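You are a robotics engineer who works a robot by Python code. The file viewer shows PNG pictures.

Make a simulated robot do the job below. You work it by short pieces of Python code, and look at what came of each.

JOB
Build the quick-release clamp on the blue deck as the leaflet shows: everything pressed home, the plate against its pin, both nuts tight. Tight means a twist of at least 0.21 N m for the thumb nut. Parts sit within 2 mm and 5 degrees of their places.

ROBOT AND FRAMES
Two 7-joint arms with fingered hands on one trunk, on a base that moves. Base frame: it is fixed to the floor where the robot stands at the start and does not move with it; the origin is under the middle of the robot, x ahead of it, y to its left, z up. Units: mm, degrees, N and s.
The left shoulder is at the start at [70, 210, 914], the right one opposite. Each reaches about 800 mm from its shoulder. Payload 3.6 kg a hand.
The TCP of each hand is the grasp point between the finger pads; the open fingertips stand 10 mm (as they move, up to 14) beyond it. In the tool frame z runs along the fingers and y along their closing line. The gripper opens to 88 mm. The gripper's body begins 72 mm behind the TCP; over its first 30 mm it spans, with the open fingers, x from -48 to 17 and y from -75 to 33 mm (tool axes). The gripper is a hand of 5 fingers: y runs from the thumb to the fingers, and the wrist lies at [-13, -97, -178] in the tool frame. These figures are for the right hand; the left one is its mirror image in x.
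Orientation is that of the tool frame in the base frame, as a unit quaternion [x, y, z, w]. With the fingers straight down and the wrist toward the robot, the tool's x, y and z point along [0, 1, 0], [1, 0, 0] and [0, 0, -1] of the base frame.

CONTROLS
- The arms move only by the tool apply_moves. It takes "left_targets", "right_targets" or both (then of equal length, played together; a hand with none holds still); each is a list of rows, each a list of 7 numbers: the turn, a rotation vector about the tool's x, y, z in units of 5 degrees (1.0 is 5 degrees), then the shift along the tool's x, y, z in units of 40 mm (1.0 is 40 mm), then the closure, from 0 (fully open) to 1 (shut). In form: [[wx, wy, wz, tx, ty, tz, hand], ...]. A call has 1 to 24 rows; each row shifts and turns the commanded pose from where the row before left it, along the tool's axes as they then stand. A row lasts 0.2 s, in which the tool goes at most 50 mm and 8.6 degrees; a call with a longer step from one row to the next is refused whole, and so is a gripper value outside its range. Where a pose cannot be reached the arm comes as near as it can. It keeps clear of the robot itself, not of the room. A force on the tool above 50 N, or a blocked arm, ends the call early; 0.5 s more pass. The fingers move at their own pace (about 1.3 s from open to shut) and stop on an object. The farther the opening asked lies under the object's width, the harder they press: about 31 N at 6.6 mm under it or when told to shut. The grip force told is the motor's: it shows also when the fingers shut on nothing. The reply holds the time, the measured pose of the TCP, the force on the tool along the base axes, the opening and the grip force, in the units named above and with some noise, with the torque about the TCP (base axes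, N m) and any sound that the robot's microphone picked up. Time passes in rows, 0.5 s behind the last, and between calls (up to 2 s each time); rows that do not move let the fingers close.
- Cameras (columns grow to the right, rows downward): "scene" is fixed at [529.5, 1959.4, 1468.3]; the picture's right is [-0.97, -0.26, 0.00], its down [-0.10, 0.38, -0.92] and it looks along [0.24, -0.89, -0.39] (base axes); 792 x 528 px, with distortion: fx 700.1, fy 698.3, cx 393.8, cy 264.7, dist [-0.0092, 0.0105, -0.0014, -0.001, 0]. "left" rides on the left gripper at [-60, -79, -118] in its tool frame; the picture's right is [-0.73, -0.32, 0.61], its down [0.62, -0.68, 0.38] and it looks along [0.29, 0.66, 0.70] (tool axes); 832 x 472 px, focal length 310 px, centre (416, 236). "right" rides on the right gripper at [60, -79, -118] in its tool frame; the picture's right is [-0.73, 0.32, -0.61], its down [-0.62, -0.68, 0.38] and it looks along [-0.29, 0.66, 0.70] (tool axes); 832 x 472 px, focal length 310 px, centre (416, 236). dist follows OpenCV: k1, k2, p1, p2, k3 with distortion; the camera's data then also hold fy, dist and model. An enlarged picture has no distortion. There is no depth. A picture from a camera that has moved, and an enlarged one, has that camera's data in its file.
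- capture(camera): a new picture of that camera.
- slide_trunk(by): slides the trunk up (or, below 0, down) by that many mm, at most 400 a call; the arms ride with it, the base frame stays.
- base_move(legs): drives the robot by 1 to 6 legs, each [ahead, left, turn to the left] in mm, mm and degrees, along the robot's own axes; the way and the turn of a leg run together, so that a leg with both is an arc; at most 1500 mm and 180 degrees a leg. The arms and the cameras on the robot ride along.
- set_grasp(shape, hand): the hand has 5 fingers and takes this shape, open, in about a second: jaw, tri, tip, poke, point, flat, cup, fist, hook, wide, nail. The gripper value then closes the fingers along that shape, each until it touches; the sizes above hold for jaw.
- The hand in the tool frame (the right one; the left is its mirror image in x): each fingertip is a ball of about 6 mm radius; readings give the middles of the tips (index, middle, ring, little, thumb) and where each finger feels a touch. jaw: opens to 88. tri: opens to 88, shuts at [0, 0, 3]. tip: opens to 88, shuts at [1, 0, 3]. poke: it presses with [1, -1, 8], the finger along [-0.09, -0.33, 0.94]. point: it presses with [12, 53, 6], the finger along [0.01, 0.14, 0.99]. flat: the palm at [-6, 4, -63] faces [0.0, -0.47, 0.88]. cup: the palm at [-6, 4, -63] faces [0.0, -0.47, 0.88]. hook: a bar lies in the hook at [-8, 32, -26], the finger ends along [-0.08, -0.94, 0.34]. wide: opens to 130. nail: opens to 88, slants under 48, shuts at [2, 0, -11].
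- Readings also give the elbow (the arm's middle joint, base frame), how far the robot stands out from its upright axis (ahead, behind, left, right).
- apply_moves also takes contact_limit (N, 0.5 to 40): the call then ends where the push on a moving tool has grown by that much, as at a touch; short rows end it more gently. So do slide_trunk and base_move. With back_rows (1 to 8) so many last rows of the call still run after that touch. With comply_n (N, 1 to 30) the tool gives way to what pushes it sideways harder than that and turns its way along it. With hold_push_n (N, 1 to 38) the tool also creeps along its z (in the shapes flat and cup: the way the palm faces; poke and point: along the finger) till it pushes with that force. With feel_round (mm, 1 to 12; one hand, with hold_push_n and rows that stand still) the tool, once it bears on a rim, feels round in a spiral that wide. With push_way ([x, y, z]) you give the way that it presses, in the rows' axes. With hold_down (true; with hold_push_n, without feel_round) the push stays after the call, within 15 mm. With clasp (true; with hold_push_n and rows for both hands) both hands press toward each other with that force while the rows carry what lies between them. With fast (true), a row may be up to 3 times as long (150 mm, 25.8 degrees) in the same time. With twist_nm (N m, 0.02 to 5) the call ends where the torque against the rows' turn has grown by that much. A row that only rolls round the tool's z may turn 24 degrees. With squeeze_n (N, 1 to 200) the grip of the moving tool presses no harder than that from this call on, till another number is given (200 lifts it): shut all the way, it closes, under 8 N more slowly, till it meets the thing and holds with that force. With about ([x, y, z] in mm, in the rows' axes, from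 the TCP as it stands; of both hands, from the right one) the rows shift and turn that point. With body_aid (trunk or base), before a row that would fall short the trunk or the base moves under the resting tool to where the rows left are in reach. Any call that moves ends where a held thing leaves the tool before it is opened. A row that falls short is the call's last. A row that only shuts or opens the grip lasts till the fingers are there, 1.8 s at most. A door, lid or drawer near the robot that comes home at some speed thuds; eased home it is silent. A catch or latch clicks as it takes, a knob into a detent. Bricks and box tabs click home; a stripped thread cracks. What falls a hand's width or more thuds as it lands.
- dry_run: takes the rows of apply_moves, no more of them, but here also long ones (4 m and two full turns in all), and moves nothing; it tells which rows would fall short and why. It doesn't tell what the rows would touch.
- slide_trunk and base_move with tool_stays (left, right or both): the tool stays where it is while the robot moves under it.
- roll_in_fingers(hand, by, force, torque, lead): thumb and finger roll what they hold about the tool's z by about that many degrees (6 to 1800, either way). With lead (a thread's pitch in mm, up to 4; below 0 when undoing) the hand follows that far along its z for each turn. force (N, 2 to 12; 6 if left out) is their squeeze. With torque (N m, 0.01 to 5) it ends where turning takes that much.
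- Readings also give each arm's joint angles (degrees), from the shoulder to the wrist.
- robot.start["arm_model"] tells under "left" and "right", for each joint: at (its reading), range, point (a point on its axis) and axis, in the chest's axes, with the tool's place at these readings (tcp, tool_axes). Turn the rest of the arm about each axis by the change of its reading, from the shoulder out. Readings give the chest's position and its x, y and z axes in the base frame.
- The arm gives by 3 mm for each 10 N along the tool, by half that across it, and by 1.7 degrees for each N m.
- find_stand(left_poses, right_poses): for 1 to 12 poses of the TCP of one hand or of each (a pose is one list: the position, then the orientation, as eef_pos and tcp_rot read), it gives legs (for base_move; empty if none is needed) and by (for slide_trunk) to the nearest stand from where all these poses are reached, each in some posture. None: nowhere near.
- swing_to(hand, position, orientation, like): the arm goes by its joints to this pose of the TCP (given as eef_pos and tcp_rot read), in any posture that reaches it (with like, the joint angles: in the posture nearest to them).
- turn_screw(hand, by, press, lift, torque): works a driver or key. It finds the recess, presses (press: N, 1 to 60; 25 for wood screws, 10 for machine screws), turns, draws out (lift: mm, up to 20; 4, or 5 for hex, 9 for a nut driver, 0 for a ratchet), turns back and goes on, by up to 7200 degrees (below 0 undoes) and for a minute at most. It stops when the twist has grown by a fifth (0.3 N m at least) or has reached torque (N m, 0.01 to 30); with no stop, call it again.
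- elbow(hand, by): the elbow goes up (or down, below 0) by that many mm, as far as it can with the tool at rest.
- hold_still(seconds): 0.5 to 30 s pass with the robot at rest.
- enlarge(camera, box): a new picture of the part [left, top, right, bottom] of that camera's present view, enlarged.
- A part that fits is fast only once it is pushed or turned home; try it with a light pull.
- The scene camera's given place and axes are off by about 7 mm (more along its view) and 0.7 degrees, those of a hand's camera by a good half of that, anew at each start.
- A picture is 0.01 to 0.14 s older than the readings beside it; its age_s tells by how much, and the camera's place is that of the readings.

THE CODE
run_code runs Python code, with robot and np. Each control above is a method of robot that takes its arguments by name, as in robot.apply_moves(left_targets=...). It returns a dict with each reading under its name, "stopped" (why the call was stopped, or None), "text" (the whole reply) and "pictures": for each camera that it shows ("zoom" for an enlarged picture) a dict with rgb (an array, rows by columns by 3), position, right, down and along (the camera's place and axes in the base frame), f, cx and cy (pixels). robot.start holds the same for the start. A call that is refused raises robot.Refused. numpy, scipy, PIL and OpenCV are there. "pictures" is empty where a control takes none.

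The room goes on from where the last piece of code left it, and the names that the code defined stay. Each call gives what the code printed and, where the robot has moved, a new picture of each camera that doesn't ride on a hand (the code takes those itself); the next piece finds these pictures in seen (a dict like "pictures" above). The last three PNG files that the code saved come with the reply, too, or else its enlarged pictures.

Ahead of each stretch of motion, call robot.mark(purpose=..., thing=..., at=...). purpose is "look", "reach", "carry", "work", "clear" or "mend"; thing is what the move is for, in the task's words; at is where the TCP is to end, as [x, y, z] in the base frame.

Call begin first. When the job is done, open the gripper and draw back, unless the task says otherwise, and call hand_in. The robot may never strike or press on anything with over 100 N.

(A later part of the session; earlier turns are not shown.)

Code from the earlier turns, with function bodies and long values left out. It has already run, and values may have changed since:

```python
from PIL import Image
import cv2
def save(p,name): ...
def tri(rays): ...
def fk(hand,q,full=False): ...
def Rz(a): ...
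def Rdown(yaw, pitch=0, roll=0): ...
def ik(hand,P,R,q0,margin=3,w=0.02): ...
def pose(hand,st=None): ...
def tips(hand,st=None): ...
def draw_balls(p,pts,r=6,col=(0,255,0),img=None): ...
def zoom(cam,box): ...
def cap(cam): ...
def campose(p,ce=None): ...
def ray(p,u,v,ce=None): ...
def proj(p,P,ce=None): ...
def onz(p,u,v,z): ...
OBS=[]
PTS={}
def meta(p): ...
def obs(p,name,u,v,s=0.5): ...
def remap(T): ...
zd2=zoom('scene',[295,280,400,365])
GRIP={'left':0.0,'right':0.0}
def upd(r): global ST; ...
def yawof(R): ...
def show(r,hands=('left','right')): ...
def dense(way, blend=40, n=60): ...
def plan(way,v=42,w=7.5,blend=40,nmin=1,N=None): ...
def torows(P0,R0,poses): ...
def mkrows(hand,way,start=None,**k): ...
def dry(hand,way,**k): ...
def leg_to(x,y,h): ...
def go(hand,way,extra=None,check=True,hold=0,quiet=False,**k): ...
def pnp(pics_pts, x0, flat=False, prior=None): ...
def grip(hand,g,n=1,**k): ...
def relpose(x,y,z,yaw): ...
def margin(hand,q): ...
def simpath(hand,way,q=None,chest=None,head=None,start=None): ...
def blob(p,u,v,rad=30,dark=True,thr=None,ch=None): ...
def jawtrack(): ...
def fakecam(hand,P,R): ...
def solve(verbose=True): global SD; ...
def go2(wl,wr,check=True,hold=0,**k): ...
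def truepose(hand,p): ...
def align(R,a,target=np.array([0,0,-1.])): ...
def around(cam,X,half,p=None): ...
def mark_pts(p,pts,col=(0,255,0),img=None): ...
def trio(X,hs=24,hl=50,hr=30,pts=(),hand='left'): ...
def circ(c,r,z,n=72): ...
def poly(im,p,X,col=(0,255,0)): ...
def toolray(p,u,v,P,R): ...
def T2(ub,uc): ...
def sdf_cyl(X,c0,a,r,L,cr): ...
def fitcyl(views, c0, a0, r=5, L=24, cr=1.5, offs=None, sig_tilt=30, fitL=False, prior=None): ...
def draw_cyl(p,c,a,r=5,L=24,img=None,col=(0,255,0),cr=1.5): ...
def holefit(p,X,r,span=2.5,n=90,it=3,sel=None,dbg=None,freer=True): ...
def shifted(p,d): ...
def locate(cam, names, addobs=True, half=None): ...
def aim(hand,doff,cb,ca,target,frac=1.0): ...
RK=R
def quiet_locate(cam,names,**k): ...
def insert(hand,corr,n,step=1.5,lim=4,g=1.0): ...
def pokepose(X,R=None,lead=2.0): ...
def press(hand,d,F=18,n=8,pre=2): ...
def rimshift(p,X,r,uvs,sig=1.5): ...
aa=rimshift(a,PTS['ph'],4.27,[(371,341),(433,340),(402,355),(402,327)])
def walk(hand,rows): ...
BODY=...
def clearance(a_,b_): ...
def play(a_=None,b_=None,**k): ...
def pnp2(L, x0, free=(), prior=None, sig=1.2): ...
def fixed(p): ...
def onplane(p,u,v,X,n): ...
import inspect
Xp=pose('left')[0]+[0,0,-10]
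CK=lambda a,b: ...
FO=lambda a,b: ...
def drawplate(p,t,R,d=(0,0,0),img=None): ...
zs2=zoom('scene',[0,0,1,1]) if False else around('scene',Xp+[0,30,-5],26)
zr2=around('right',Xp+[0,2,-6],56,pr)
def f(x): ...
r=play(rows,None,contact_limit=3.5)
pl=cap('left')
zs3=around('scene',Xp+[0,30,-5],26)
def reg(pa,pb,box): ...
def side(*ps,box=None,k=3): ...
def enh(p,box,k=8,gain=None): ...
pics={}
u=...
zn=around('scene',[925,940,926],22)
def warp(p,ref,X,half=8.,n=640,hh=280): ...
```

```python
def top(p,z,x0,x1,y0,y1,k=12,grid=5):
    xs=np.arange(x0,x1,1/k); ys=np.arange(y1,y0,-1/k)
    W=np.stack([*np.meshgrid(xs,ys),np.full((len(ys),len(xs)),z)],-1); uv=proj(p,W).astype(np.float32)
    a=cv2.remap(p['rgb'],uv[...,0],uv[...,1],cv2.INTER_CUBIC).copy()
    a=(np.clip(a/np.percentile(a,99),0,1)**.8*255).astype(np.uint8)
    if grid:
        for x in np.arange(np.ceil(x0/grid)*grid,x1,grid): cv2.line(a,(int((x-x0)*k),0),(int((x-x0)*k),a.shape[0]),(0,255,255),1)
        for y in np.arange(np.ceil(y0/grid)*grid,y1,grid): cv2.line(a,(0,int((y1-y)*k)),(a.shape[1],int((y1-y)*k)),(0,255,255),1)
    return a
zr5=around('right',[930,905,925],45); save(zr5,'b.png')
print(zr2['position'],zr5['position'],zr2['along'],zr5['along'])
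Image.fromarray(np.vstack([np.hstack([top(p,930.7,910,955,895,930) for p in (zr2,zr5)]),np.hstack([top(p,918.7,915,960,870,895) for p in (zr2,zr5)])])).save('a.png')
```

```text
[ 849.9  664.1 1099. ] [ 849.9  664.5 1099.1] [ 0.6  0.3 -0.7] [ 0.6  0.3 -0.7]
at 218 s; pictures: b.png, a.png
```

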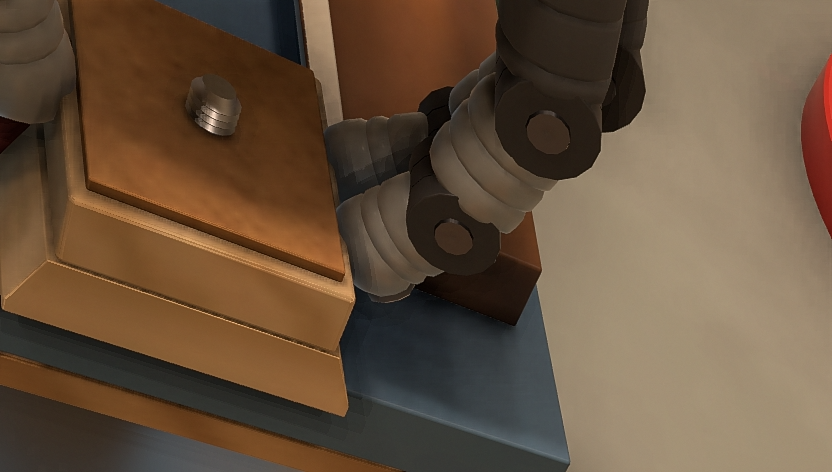

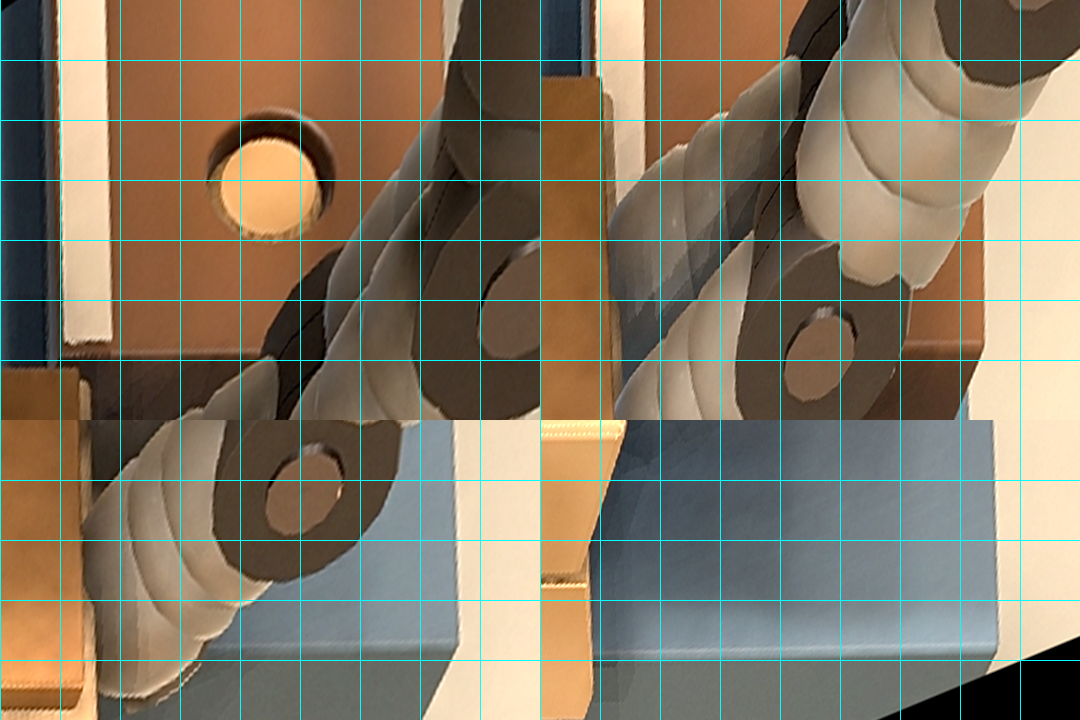

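```python
import linecache
ks=[k for k in linecache.cache if k.startswith('code')]
ks.sort(key=lambda k:int(k[4:]))
print(ks[:3],ks[-3:])
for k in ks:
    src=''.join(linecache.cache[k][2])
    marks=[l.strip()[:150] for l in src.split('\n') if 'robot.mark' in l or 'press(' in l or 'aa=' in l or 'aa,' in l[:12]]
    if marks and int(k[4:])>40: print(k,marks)
```

```text
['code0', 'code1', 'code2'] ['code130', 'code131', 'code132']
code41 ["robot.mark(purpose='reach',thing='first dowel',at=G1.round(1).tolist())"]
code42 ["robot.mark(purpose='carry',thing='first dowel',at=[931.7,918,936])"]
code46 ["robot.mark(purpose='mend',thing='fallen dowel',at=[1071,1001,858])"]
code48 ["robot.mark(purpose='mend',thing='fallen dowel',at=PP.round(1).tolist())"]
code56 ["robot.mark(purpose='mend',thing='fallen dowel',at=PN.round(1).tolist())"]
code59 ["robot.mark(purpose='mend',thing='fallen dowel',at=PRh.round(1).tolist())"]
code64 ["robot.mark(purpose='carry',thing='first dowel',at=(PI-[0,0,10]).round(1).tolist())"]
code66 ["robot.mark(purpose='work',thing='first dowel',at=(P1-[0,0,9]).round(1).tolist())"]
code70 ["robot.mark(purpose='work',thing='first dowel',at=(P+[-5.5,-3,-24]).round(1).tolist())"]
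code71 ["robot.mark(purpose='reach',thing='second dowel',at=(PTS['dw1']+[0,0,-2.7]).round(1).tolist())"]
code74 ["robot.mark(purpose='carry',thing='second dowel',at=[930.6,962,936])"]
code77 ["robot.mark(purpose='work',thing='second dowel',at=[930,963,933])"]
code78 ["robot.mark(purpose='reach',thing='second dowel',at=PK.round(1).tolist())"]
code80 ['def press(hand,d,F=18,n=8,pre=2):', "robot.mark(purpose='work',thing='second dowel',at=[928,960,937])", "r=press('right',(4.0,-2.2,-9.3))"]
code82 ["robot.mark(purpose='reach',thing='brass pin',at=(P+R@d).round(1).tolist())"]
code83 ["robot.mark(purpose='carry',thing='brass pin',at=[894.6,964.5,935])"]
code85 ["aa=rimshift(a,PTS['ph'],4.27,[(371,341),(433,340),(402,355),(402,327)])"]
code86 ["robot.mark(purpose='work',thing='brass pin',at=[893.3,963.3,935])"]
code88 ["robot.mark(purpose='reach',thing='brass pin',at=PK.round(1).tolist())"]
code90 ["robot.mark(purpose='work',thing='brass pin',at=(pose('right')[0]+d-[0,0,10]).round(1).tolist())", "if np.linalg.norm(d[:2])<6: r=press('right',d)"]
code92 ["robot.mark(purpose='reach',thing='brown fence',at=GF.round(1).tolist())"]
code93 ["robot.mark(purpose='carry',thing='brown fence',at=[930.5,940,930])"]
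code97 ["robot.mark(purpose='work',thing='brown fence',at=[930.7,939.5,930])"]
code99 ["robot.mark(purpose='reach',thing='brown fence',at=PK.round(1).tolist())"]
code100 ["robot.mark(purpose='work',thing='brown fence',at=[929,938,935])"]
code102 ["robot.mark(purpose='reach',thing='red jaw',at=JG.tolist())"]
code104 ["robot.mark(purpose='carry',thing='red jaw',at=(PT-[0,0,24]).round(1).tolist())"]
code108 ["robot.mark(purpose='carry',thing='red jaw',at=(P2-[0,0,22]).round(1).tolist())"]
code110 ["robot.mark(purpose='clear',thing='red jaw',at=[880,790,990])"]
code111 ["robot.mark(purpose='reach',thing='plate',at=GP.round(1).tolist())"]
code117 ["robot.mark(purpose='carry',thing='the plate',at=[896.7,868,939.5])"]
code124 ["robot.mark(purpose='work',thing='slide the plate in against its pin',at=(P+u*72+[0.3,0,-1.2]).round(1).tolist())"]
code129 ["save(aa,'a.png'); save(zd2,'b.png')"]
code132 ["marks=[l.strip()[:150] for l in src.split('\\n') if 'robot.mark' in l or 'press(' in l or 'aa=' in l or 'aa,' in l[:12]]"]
at 218 s; pictures: none, as the robot has not moved
```

```python
P,R=pose('left')
GF2=np.array([930.8,940.5,929.8]); RF2=Rdown(1.0)
robot.mark(purpose='mend',thing='brown fence',at=GF2.tolist())
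r=play([[0,0,0,*(R.T@(-u*1.2)/40),0.56]]+[[0,0,0,0,0,0,0.56]]*2)
P,R=pose('left')
r=go('left',[(P+[0,0,20],R,0.54),(GF2+[0,0,29],RF2,0.47),(GF2+[0,0,13],RF2,0.47)],v=14,blend=10)
print(r['left_fingertips'])
zs4=around('scene',Xp+[0,30,-5],26); zn2=around('scene',[925,940,926],22); save(zn2,'c.png')
Image.fromarray(np.vstack([warp(p,zs3,PTS['d1top']+[-.4,0,-.6]) for p in (aa,zs2,zs3,zn2)])).save('a.png')
pl=cap('left'); save(around('left',[925,940,928],90,pl),'b.png')
```

```text
Traceback (most recent call last):
  File "code134", line 4, in <module>
    r=play([[0,0,0,*(R.T@(-u*1.2)/40),0.56]]+[[0,0,0,0,0,0,0.56]]*2)
                     ~~~^^~~~~~~~
ValueError: matmul: Input operand 1 has a mismatch in its core dimension 0, with gufunc signature (n?,k),(k,m?)->(n?,m?) (size 2 is different from 3)
at 218 s; pictures: none, as the robot has not moved
```

```python
UY=np.array([-np.sin(np.radians(1.37)),np.cos(np.radians(1.37)),0]); UX=np.array([UY[1],-UY[0],0])
P,R=pose('left')
robot.mark(purpose='mend',thing='brown fence',at=GF2.tolist())
r=play([[0,0,0,0,0,0,0.56]])
P,R=pose('left')
r=go('left',[(P+[0,-1,20],R,0.54),(GF2+[0,0,29],RF2,0.47),(GF2+[0,0,13],RF2,0.47)],v=14,blend=10)
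print(r['left_fingertips'])
zs4=around('scene',Xp+[0,30,-5],26); zn2=around('scene',[925,940,926],22); save(zn2,'c.png')
Image.fromarray(np.vstack([warp(p,zs3,PTS['d1top']+[-.4,0,-.6]) for p in (aa,zs2,zs3,zn2)])).save('a.png')
pl=cap('left'); save(around('left',[925,940,928],90,pl),'b.png')
```

```text
t 219.0 stopped: None
  left [897.  893.  939.3] yaw 0.49 z [0.001, 0.01, -1.0] F [1.0, 0.0, 0.2] T [-0.01, -0.01, -0.01] gap 38.5 gf 0.0 q [104, 6, -119, 105, 57, -69, 110]
    left_mean force : [0.05, 0.03, -0.12]
    right_mean force : [-0.13, 0.18, -0.12]
    left joints allow a turn about the tool's z of : [60.0, -60.0]
t 221.2 stopped: None
  left [931.3 940.2 943.5] yaw 0.89 z [0.001, 0.007, -1.0] F [-0.1, -0.5, 0.0] T [-0.01, -0.01, -0.01] gap 45.1 gf 0.1 q [105, 14, -121, 105, 56, -64, 104]
    left joints allow a turn about the tool's z of : [50.0, -80.0]
[[-7.4, 28.4, 3.2], [6.3, 29.0, 4.8], [20.5, -5.7, -47.3], [30.9, -6.7, -51.9], [-0.2, -30.7, 2.1]]
at 221 s; pictures: scene, c.png, a.png, b.png
```

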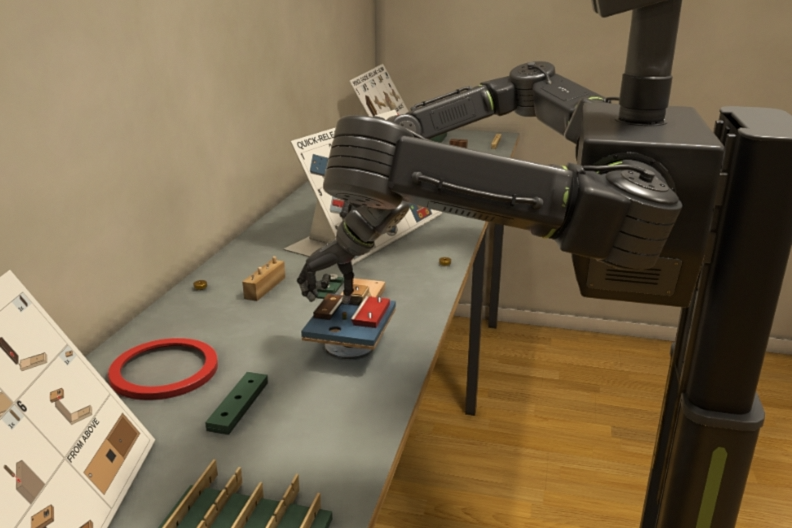

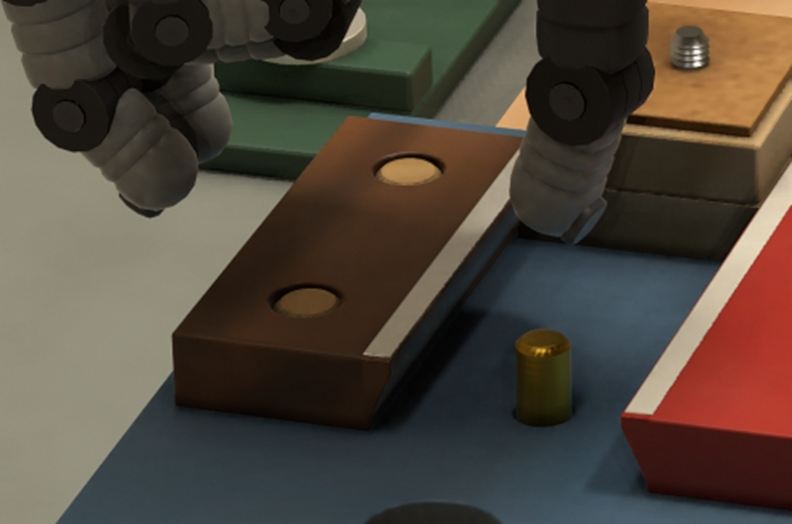

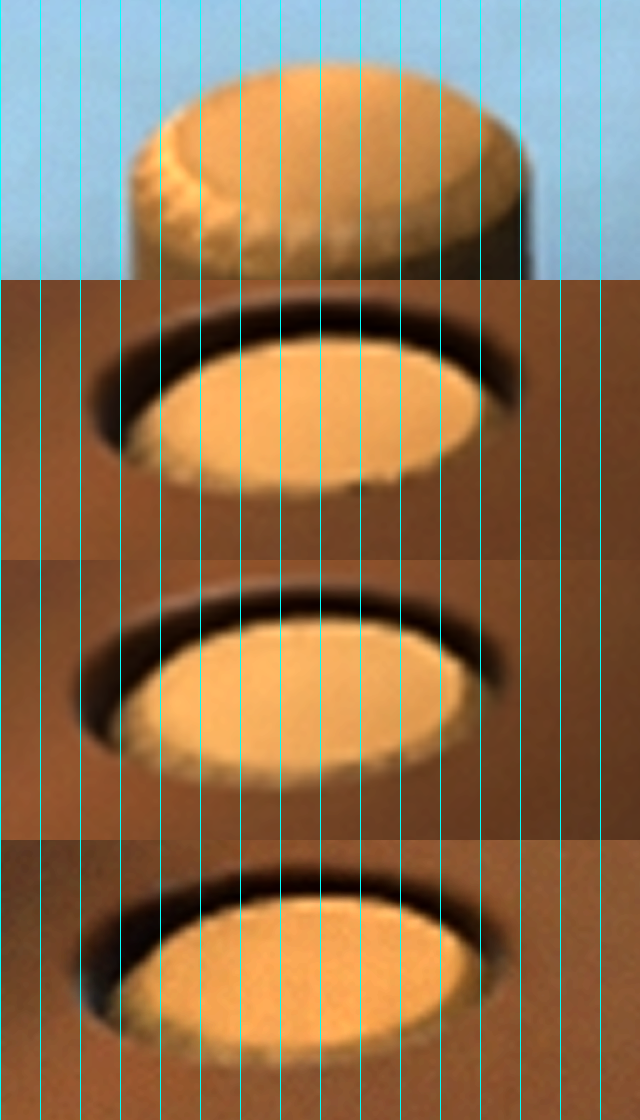

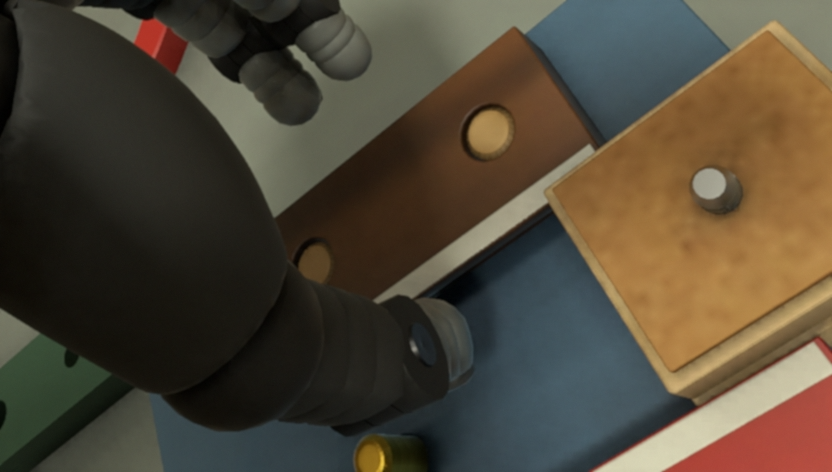

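```python
r=go('left',[(np.array([930.5,940.3,930.3]),RF2,0.50)],v=7,check=False)
r=grip('left',1.0,squeeze_n=8); print(r.get('left_touch'))
PF0,RF0=pose('left')
zn3=around('scene',[925,940,926],22)
dn=RF0.T@[0,0,1.]
r=play([[0,0,0,*(dn*s/40),1.0] for s in (1,1,1,1)]+[[0]*6+[1.0]]*2,contact_limit=4)
print(r['left_fingertips'])
zn4=around('scene',[925,940,926],22); save(zn3,'a.png'); save(zn4,'b.png')
pl=cap('left'); save(around('left',[925,940,928],90,pl),'c.png')
```

```text
t 222.4 stopped: None
  left [930.4 940.  930.8] yaw 0.97 z [0.006, -0.006, -1.0] F [-1.2, 0.3, -0.1] T [-0.02, 0.0, 0.01] gap 44.0 gf 0.0 q [103, 14, -121, 104, 54, -63, 105]
    left joints allow a turn about the tool's z of : [50.0, -80.0]
t 223.6 stopped: None
  left [930.5 939.9 930.6] yaw 0.97 z [0.006, -0.006, -1.0] F [0.4, 0.3, -0.4] T [-0.03, -0.01, 0.01] gap 29.6 gf 7.6 q [103, 14, -121, 104, 54, -63, 105]
    left_mean force : [0.65, 0.07, 0.37]
    left_touch : [[-7.5, 16.3, 3.4], [6.4, 16.0, 2.9], None, None, [0.1, -16.5, 1.1]]
    right_mean force : [0.14, 0.05, -0.08]
    left joints allow a turn about the tool's z of : [50.0, -80.0]
  tips [[-7.5, 20.4, 2.5], [8.2, 20.3, 3.4], [20.8, -6.4, -49.2], [30.5, -7.4, -53.5], [0.0, -22.3, 1.7]]
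[[-7.5, 16.3, 3.4], [6.4, 16.0, 2.9], None, None, [0.1, -16.5, 1.1]]
t 225.0 stopped: None
  left [930.7 939.7 933.8] yaw 0.97 z [0.006, -0.006, -1.0] F [0.8, 0.3, -0.7] T [-0.01, -0.02, 0.01] gap 29.0 gf 8.5 q [103, 14, -121, 104, 54, -63, 105]
    left_mean force : [0.52, 0.11, -0.22]
    left_touch : [[-6.2, 15.2, 2.9], [6.4, 15.4, 3.3], None, None, [0.0, -18.0, 0.8]]
    right_mean force : [-0.11, 0.3, -0.4]
    left joints allow a turn about the tool's z of : [50.0, -80.0]
[[-7.0, 19.0, 3.2], [6.6, 19.0, 3.1], [20.4, -4.5, -54.8], [31.0, -5.0, -59.2], [0.0, -22.3, 1.7]]
at 225 s; pictures: scene, a.png, b.png, c.png
```

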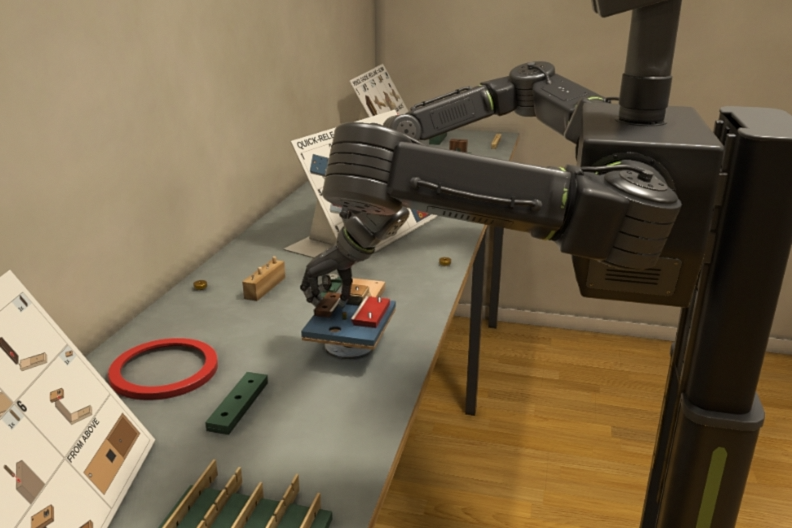

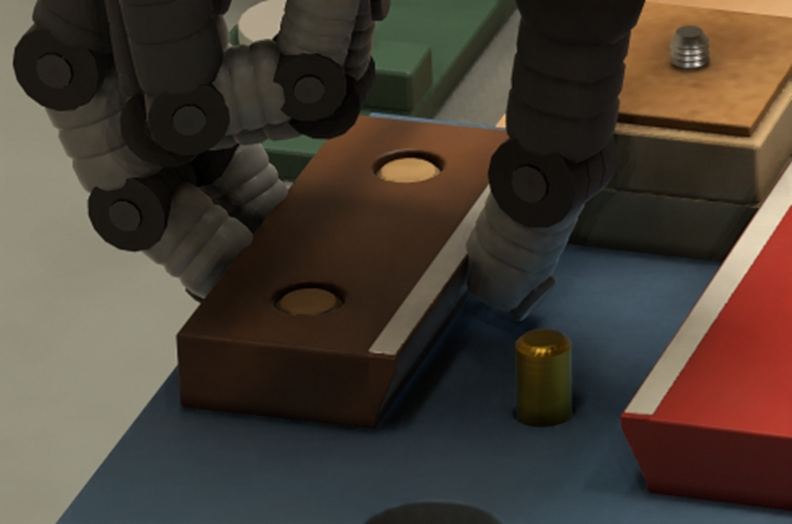

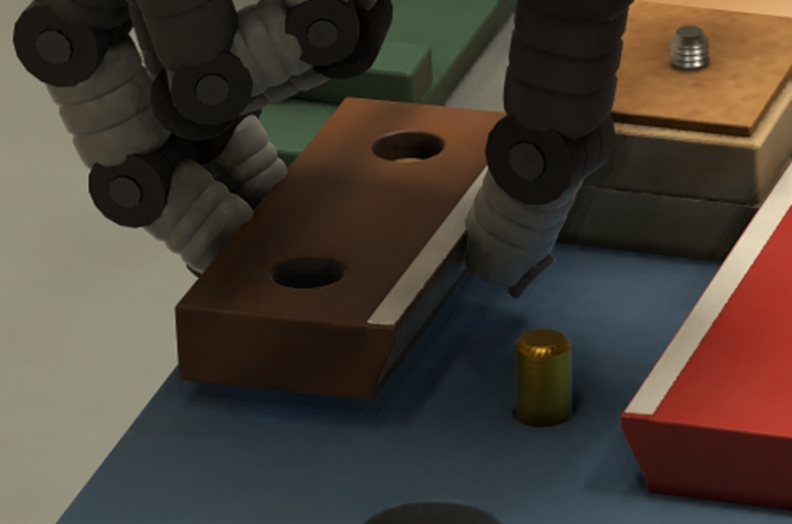

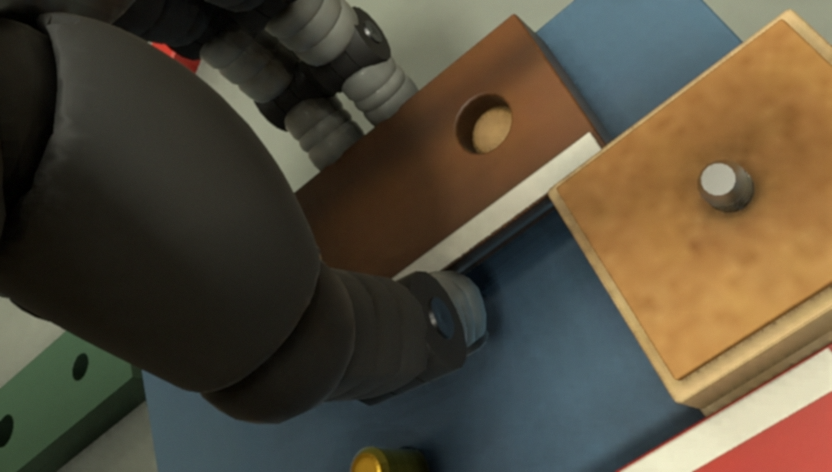

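```python
r=play([[0,0,0,*(dn*s/40),1.0] for s in (3,4,5,4,2)],contact_limit=4)
print(r['left_fingertips'])
zn5=around('scene',[925,940,926],22); save(zn5,'b.png')
Image.fromarray(np.vstack([warp(p,zs3,PTS['d1top']+[-.4,0,-.6]) for p in (aa,zn2,zn3,zn5)])).save('a.png')
pr=cap('right'); zr6=around('right',[930,925,935],36,pr); save(zr6,'c.png')
```

```text
t 226.5 stopped: None
  left [930.8 940.4 952.7] yaw 0.97 z [0.006, -0.006, -1.0] F [0.1, 0.5, -0.2] T [0.01, 0.0, -0.04] gap 28.5 gf 7.7 q [106, 15, -120, 105, 56, -64, 104]
    left_touch : [[-6.9, 14.7, 3.0], [6.9, 15.0, 2.6], None, None, [-0.7, -17.9, 2.0]]
    left joints allow a turn about the tool's z of : [50.0, -80.0]
[[-7.0, 19.0, 3.2], [6.6, 19.0, 3.1], [20.4, -4.5, -54.8], [31.0, -5.0, -59.2], [0.0, -22.3, 1.7]]
at 226 s; pictures: scene, b.png, a.png, c.png
```

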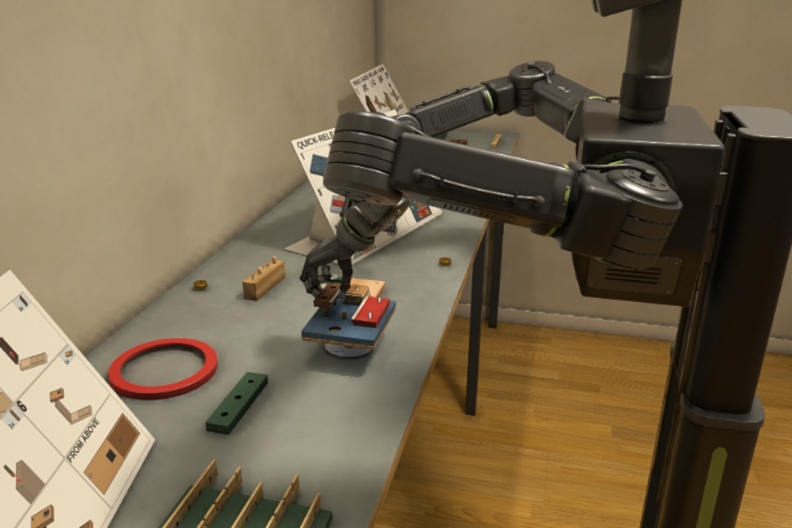

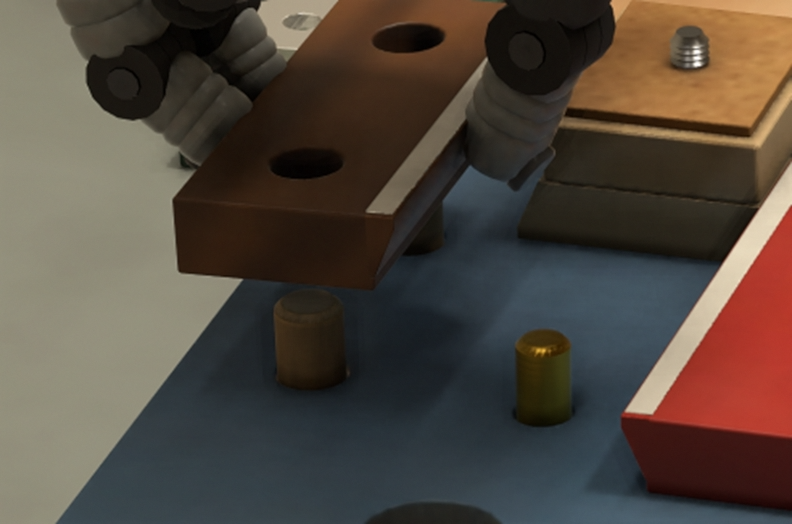

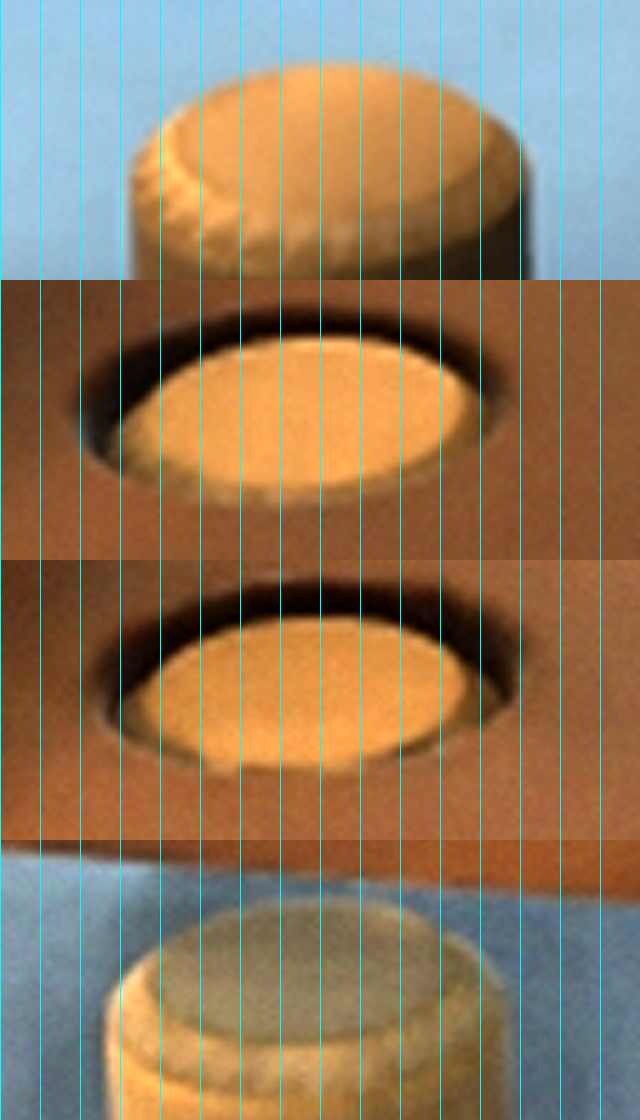

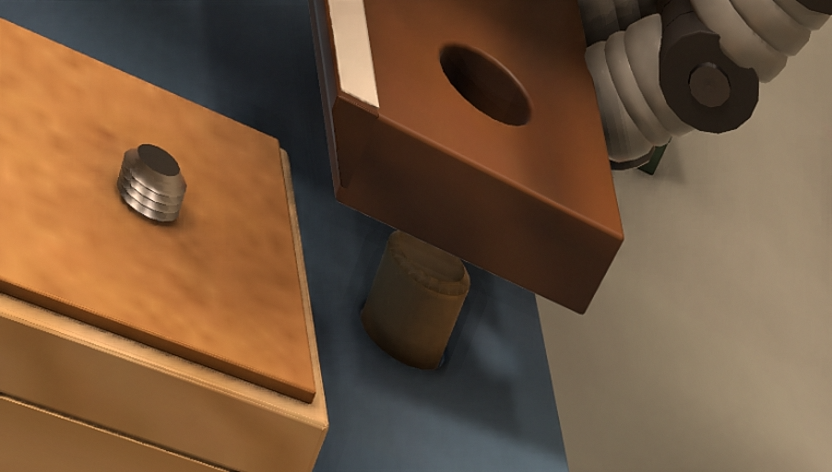

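```python
PL1,RL1=pose('left'); Pr,Rr=pose('right')
D1=np.array([930.6,961.9,930.3]); RD=Rdown(15)
PD=D1+[0,0,-1.0]+0.5*RD[:,1]
wl=[(PL1+[0,25,8],RL1),(np.array([935,1090,968.]),RL1)]
wr=[(np.array([935,880,982.]),Rdown(25),0.72),(PD+[0,-8,36],RD,0.76),(PD+[0,0,18],RD,0.76)]
a_=mkrows('left',wl,v=26,blend=15); b_=mkrows('right',wr,v=34,w=6,blend=25)
N=max(len(a_),len(b_)); a_=a_+[[0]*6+[a_[-1][6]]]*(N-len(a_)); b_=[[0]*6+[GRIP['right']]]*(N-len(b_))+b_
d_=robot.dry_run(left_targets=a_,right_targets=b_)['text']; cl=clearance(a_,b_); print(d_[:600],cl,N)
print(BODY.round().tolist())
```

```text
every row is in reach
left fingertips at the last pose, as now bent (base frame): [[952.0, 1083.0, 964.0], [952.0, 1097.0, 964.0], [929.0, 1111.0, 1022.0], [927.0, 1121.0, 1026.0], [911.0, 1090.0, 965.0]]
right fingertips at the last pose, as now bent (base frame): [[951.0, 976.0, 946.0], [955.0, 962.0, 946.0], [930.0, 941.0, 996.0], [931.0, 931.0, 1000.0], [907.0, 957.0, 947.0]] [206, 187, 169, 152, 134, 117, 95, 64, 40, 40] 10
[[0.0, 0.0, 0.0], [0.0, 25.0, -25.0], [-14.0, 30.0, -55.0], [-35.0, 15.0, -45.0], [-14.0, 0.0, -80.0], [0.0, -35.0, -50.0], [-13.0, -40.0, -110.0], [-13.0, -70.0, -145.0], [-13.0, -97.0, -178.0], [60.0, -79.0, -118.0], [30.0, -75.0, -130.0]]
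at 226 s; pictures: scene
```

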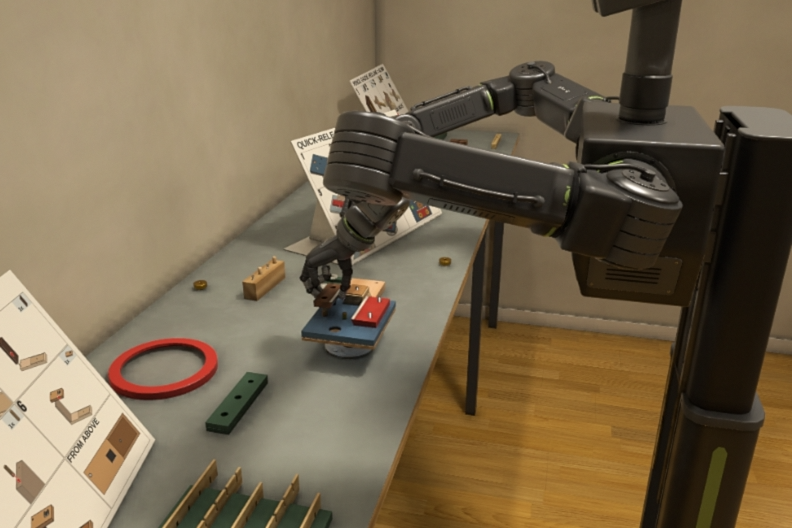

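```python
RD=Rdown(42); PD=D1+[0,0,-1.0]+0.5*RD[:,1]
wl=[(PL1+[0,25,8],RL1),(np.array([940,1085,968.]),Rdown(-25))]
wr=[(np.array([935,880,982.]),Rdown(44),0.72),(PD+[0,-8,36],RD,0.76),(PD+[0,0,18],RD,0.76)]
a_=mkrows('left',wl,v=26,w=6,blend=15); b_=mkrows('right',wr,v=34,w=6,blend=25)
N=max(len(a_),len(b_)); a_=a_+[[0]*6+[a_[-1][6]]]*(N-len(a_)); b_=[[0]*6+[GRIP['right']]]*(N-len(b_))+b_
d_=robot.dry_run(left_targets=a_,right_targets=b_)['text']; cl=clearance(a_,b_); print(d_[:600],cl,N)
if d_.startswith('every') and min(cl)>95:
    robot.mark(purpose='mend',thing='far dowel',at=PD.round(1).tolist())
    r=play(a_,b_,squeeze_n=4)
    print(r['left_fingertips'],r['right_fingertips'])
    pr=cap('right'); pl=cap('left')
    X=D1+[0,0,6]
    Image.fromarray(draw_balls(around('scene',X,24),tips('right')[[0,1,4]])).save('a.png')
    zl=around('left',X,50,pl); Image.fromarray(draw_balls(zl,tips('right')[[0,1,4]])).save('b.png')
    zr=around('right',X,70,pr); Image.fromarray(mark_pts(zr,[D1])).save('c.png')
```

```text
every row is in reach
left fingertips at the last pose, as now bent (base frame): [[953.0, 1071.0, 964.0], [959.0, 1083.0, 964.0], [944.0, 1106.0, 1022.0], [947.0, 1115.0, 1026.0], [919.0, 1094.0, 965.0]]
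right fingertips at the last pose, as now bent (base frame): [[943.0, 984.0, 946.0], [952.0, 974.0, 946.0], [940.0, 943.0, 996.0], [945.0, 935.0, 1000.0], [912.0, 947.0, 947.0]] [210, 204, 203, 202, 193, 179, 155, 123, 102, 99] 10
t 229.7 stopped: None
  left [ 939.1 1084.7  965.5] yaw -24.65 z [-0.004, -0.005, -1.0] F [0.1, 0.0, -1.1] T [0.02, 0.0, 0.01] gap 29.3 gf 3.8 q [110, 46, -125, 112, 63, -39, 55]
  right [931.4 963.1 948.7] yaw 42.10 z [0.0, 0.0, -1.0] F [0.2, -0.5, -0.4] T [0.01, 0.04, 0.0] gap 22.0 gf 0.1 q [103, 23, -119, 103, 63, -38, 58]
    left_touch : [[-7.0, 14.5, 2.7], [7.3, 14.8, 3.0], None, None, [0.0, -18.4, 1.0]]
    left joints allow a turn about the tool's z of : [10.0, -120.0]
    right joints allow a turn about the tool's z of : [120.0, -10.0]
[[-7.0, 19.6, 3.1], [6.7, 19.8, 2.9], [21.2, -5.0, -53.0], [30.8, -5.2, -56.3], [0.6, -22.3, 1.7]] [[6.8, 16.3, 4.0], [-6.9, 16.2, 2.6], [-20.9, -5.9, -46.8], [-29.9, -7.5, -51.6], [-0.3, -17.6, 2.3]]
at 230 s; pictures: scene, a.png, b.png, c.png
```

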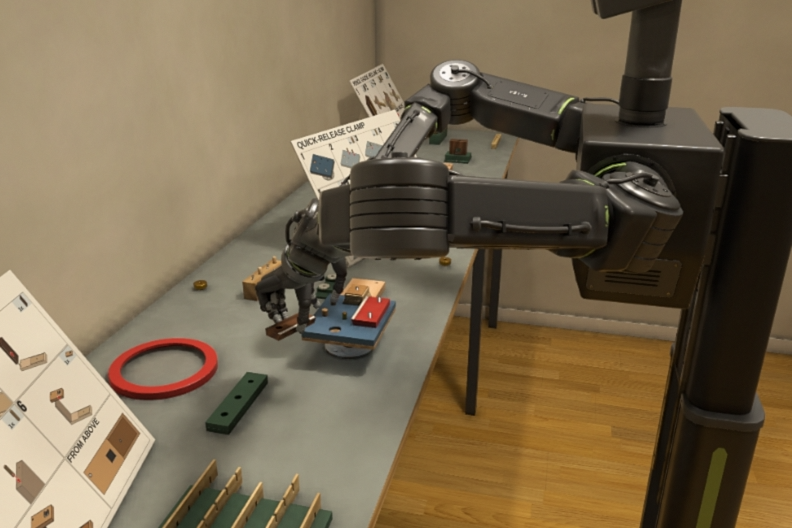

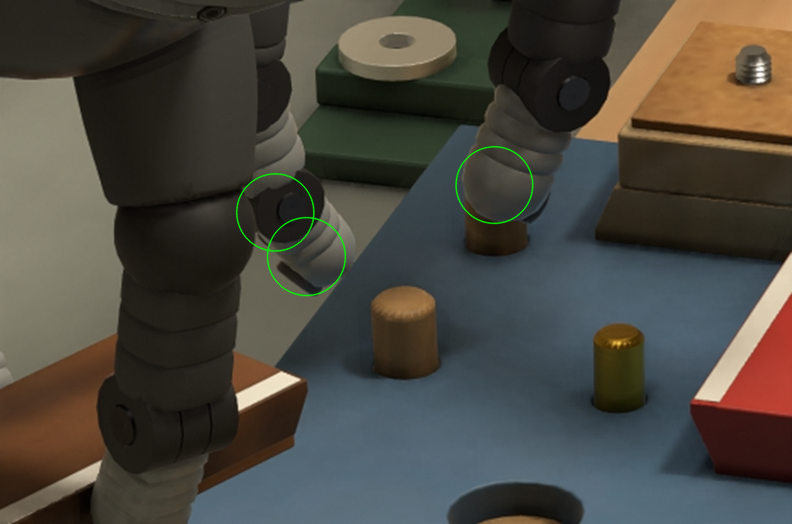

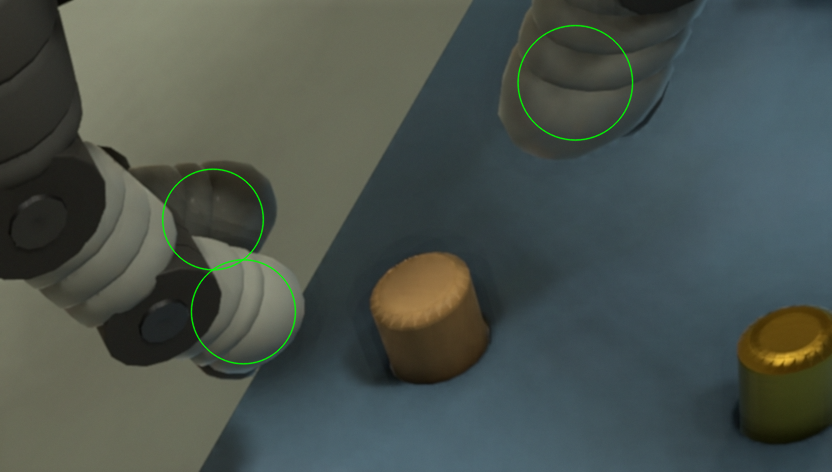

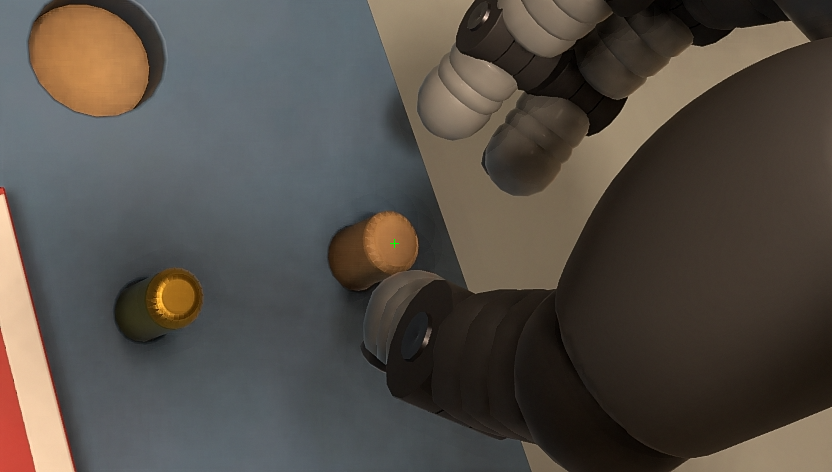

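```python
dR=locate('right',['bh'],addobs=False)
o_,d_=ray(zr,391.5,241); o2,d2=ray(zl,421,284); sc=around('scene',X,24); o3,d3=ray(sc,403.5,299)
print(tri([(o_+dR,d_),(o3,d3)]))
# dowel top as the right camera itself sees it
Xd=onz(zr,391.5,241,930.3-dR[2]); print(Xd,Xd+dR)
P,R=pose('right')
PD=np.array([Xd[0],Xd[1],929.6-dR[2]])+0.6*R[:,1]; print(PD,P)
r=go('right',[(PD+[0,0,7],RD,0.77),(PD,RD,0.78)],v=8,blend=4,check=False)
r=grip('right',1.0,squeeze_n=3); print(r.get('right_touch'))
sa=around('scene',X,24); save(sa,'a.png'); save(around('left',X,50),'b.png')
```

```text
bh [0.59, -0.14] r 10.23 q 1.00
  offset [-0.51, 0.18, -0.17] cost 0.1
(array([929.7, 962.5, 930.3]), [0.1366748622012947, 0.136674862201564])
[930.1 962.3 930.5] [929.6 962.5 930.3]
[930.5 962.7 929.8] [931.4 963.1 948.7]
t 230.9 stopped: None
  right [929.5 960.7 929.5] yaw 42.10 z [0.0, 0.0, -1.0] F [0.9, -0.4, 0.5] T [0.02, 0.01, 0.03] gap 20.3 gf 0.1 q [100, 23, -119, 102, 59, -38, 59]
    left_touch : [[-7.6, 14.5, 2.9], [7.1, 15.4, 3.1], None, None, [0.5, -17.7, 0.1]]
    right joints allow a turn about the tool's z of : [80.0, -10.0]
t 232.4 stopped: None
  right [929.6 963.7 931. ] yaw 42.10 z [0.0, 0.0, -1.0] F [1.2, 2.1, 0.6] T [0.03, -0.02, -0.01] gap 0.0 gf 3.3 q [100, 23, -119, 102, 59, -38, 59]
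    left_mean force : [-0.08, -0.08, -0.23]
    left_touch : [[-7.0, 14.5, 2.4], [6.7, 14.8, 3.4], None, None, [0.4, -17.8, 1.1]]
    right_mean force : [0.2, 0.59, 0.4]
    right_touch : [[4.5, 1.5, 3.8], [-5.4, 4.6, 3.2], None, None, [-1.0, -5.0, 3.1]]
    right joints allow a turn about the tool's z of : [80.0, -10.0]
  tips [[8.8, 1.5, 3.2], [-7.1, 6.6, 3.9], [-20.8, -5.6, -49.5], [-31.5, -7.3, -54.2], [-0.1, -9.6, 3.0]]
[[4.5, 1.5, 3.8], [-5.4, 4.6, 3.2], None, None, [-1.0, -5.0, 3.1]]
at 232 s; pictures: scene, a.png, b.png
```

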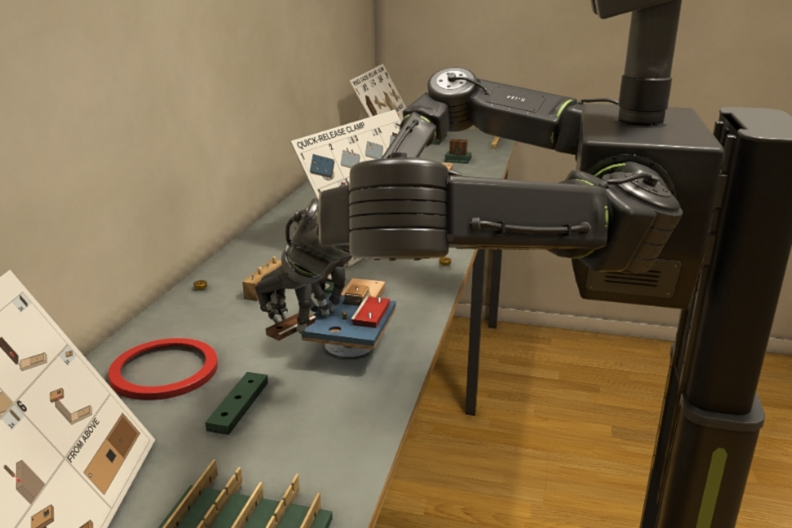

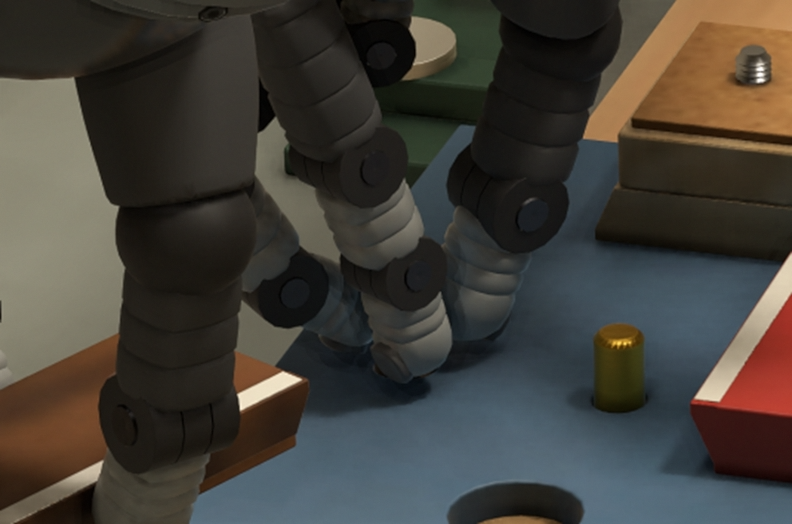

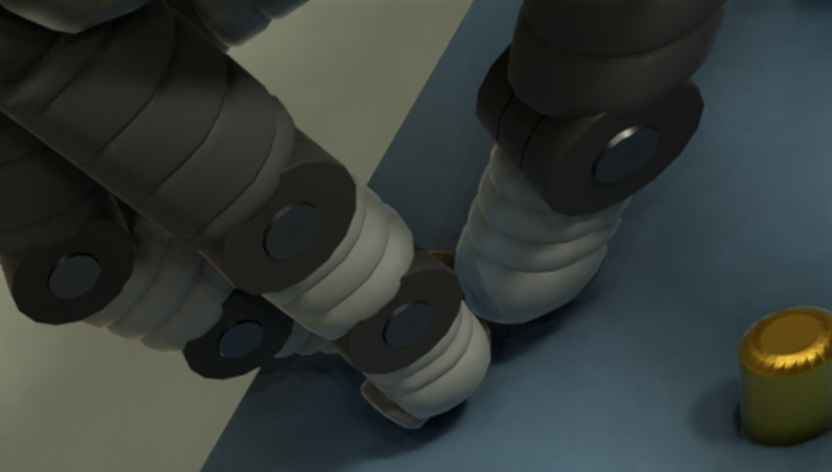

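```python
PD0,RD0=pose('right'); up=RD0.T@[0,0,1.]
r=play(None,[[0,0,0,*(up*s/40),1.0] for s in (1,1,1,1.5)]+[[0]*6+[1.0]]*2,contact_limit=3)
print(r['right_fingertips'])
sa=around('scene',X,24); save(sa,'a.png'); save(around('left',X,50),'b.png'); save(around('right',X,45),'c.png')
```

```text
t 233.8 stopped: stopped in row 5 (right hand): the force on the tool changed by as much as was asked; the commanded pose now lies on the row's line, as far along as the tool got
  right [929.8 962.9 931.6] yaw 42.10 z [0.0, 0.0, -1.0] F [-0.2, -0.8, -0.8] T [-0.01, -0.01, 0.01] gap 0.0 gf 3.2 q [101, 22, -120, 102, 60, -37, 60]
    left_touch : [[-7.1, 15.2, 3.1], [6.2, 14.9, 2.2], None, None, [-0.6, -17.9, 0.2]]
    right_touch : [[3.2, 0.5, 3.4], [-5.3, 4.4, 3.4], None, None, [-0.6, -4.0, 3.2]]
    right joints allow a turn about the tool's z of : [80.0, -10.0]
    stopped in row 5 (right hand) : the force on the tool changed by as much as was asked; the commanded pose now lies on the row's line, as far along as the tool got
[[7.0, 1.2, 4.3], [-7.1, 6.6, 3.9], [-21.5, -4.8, -51.5], [-30.2, -5.6, -55.9], [-0.1, -9.6, 3.0]]
at 234 s; pictures: scene, a.png, b.png, c.png
```

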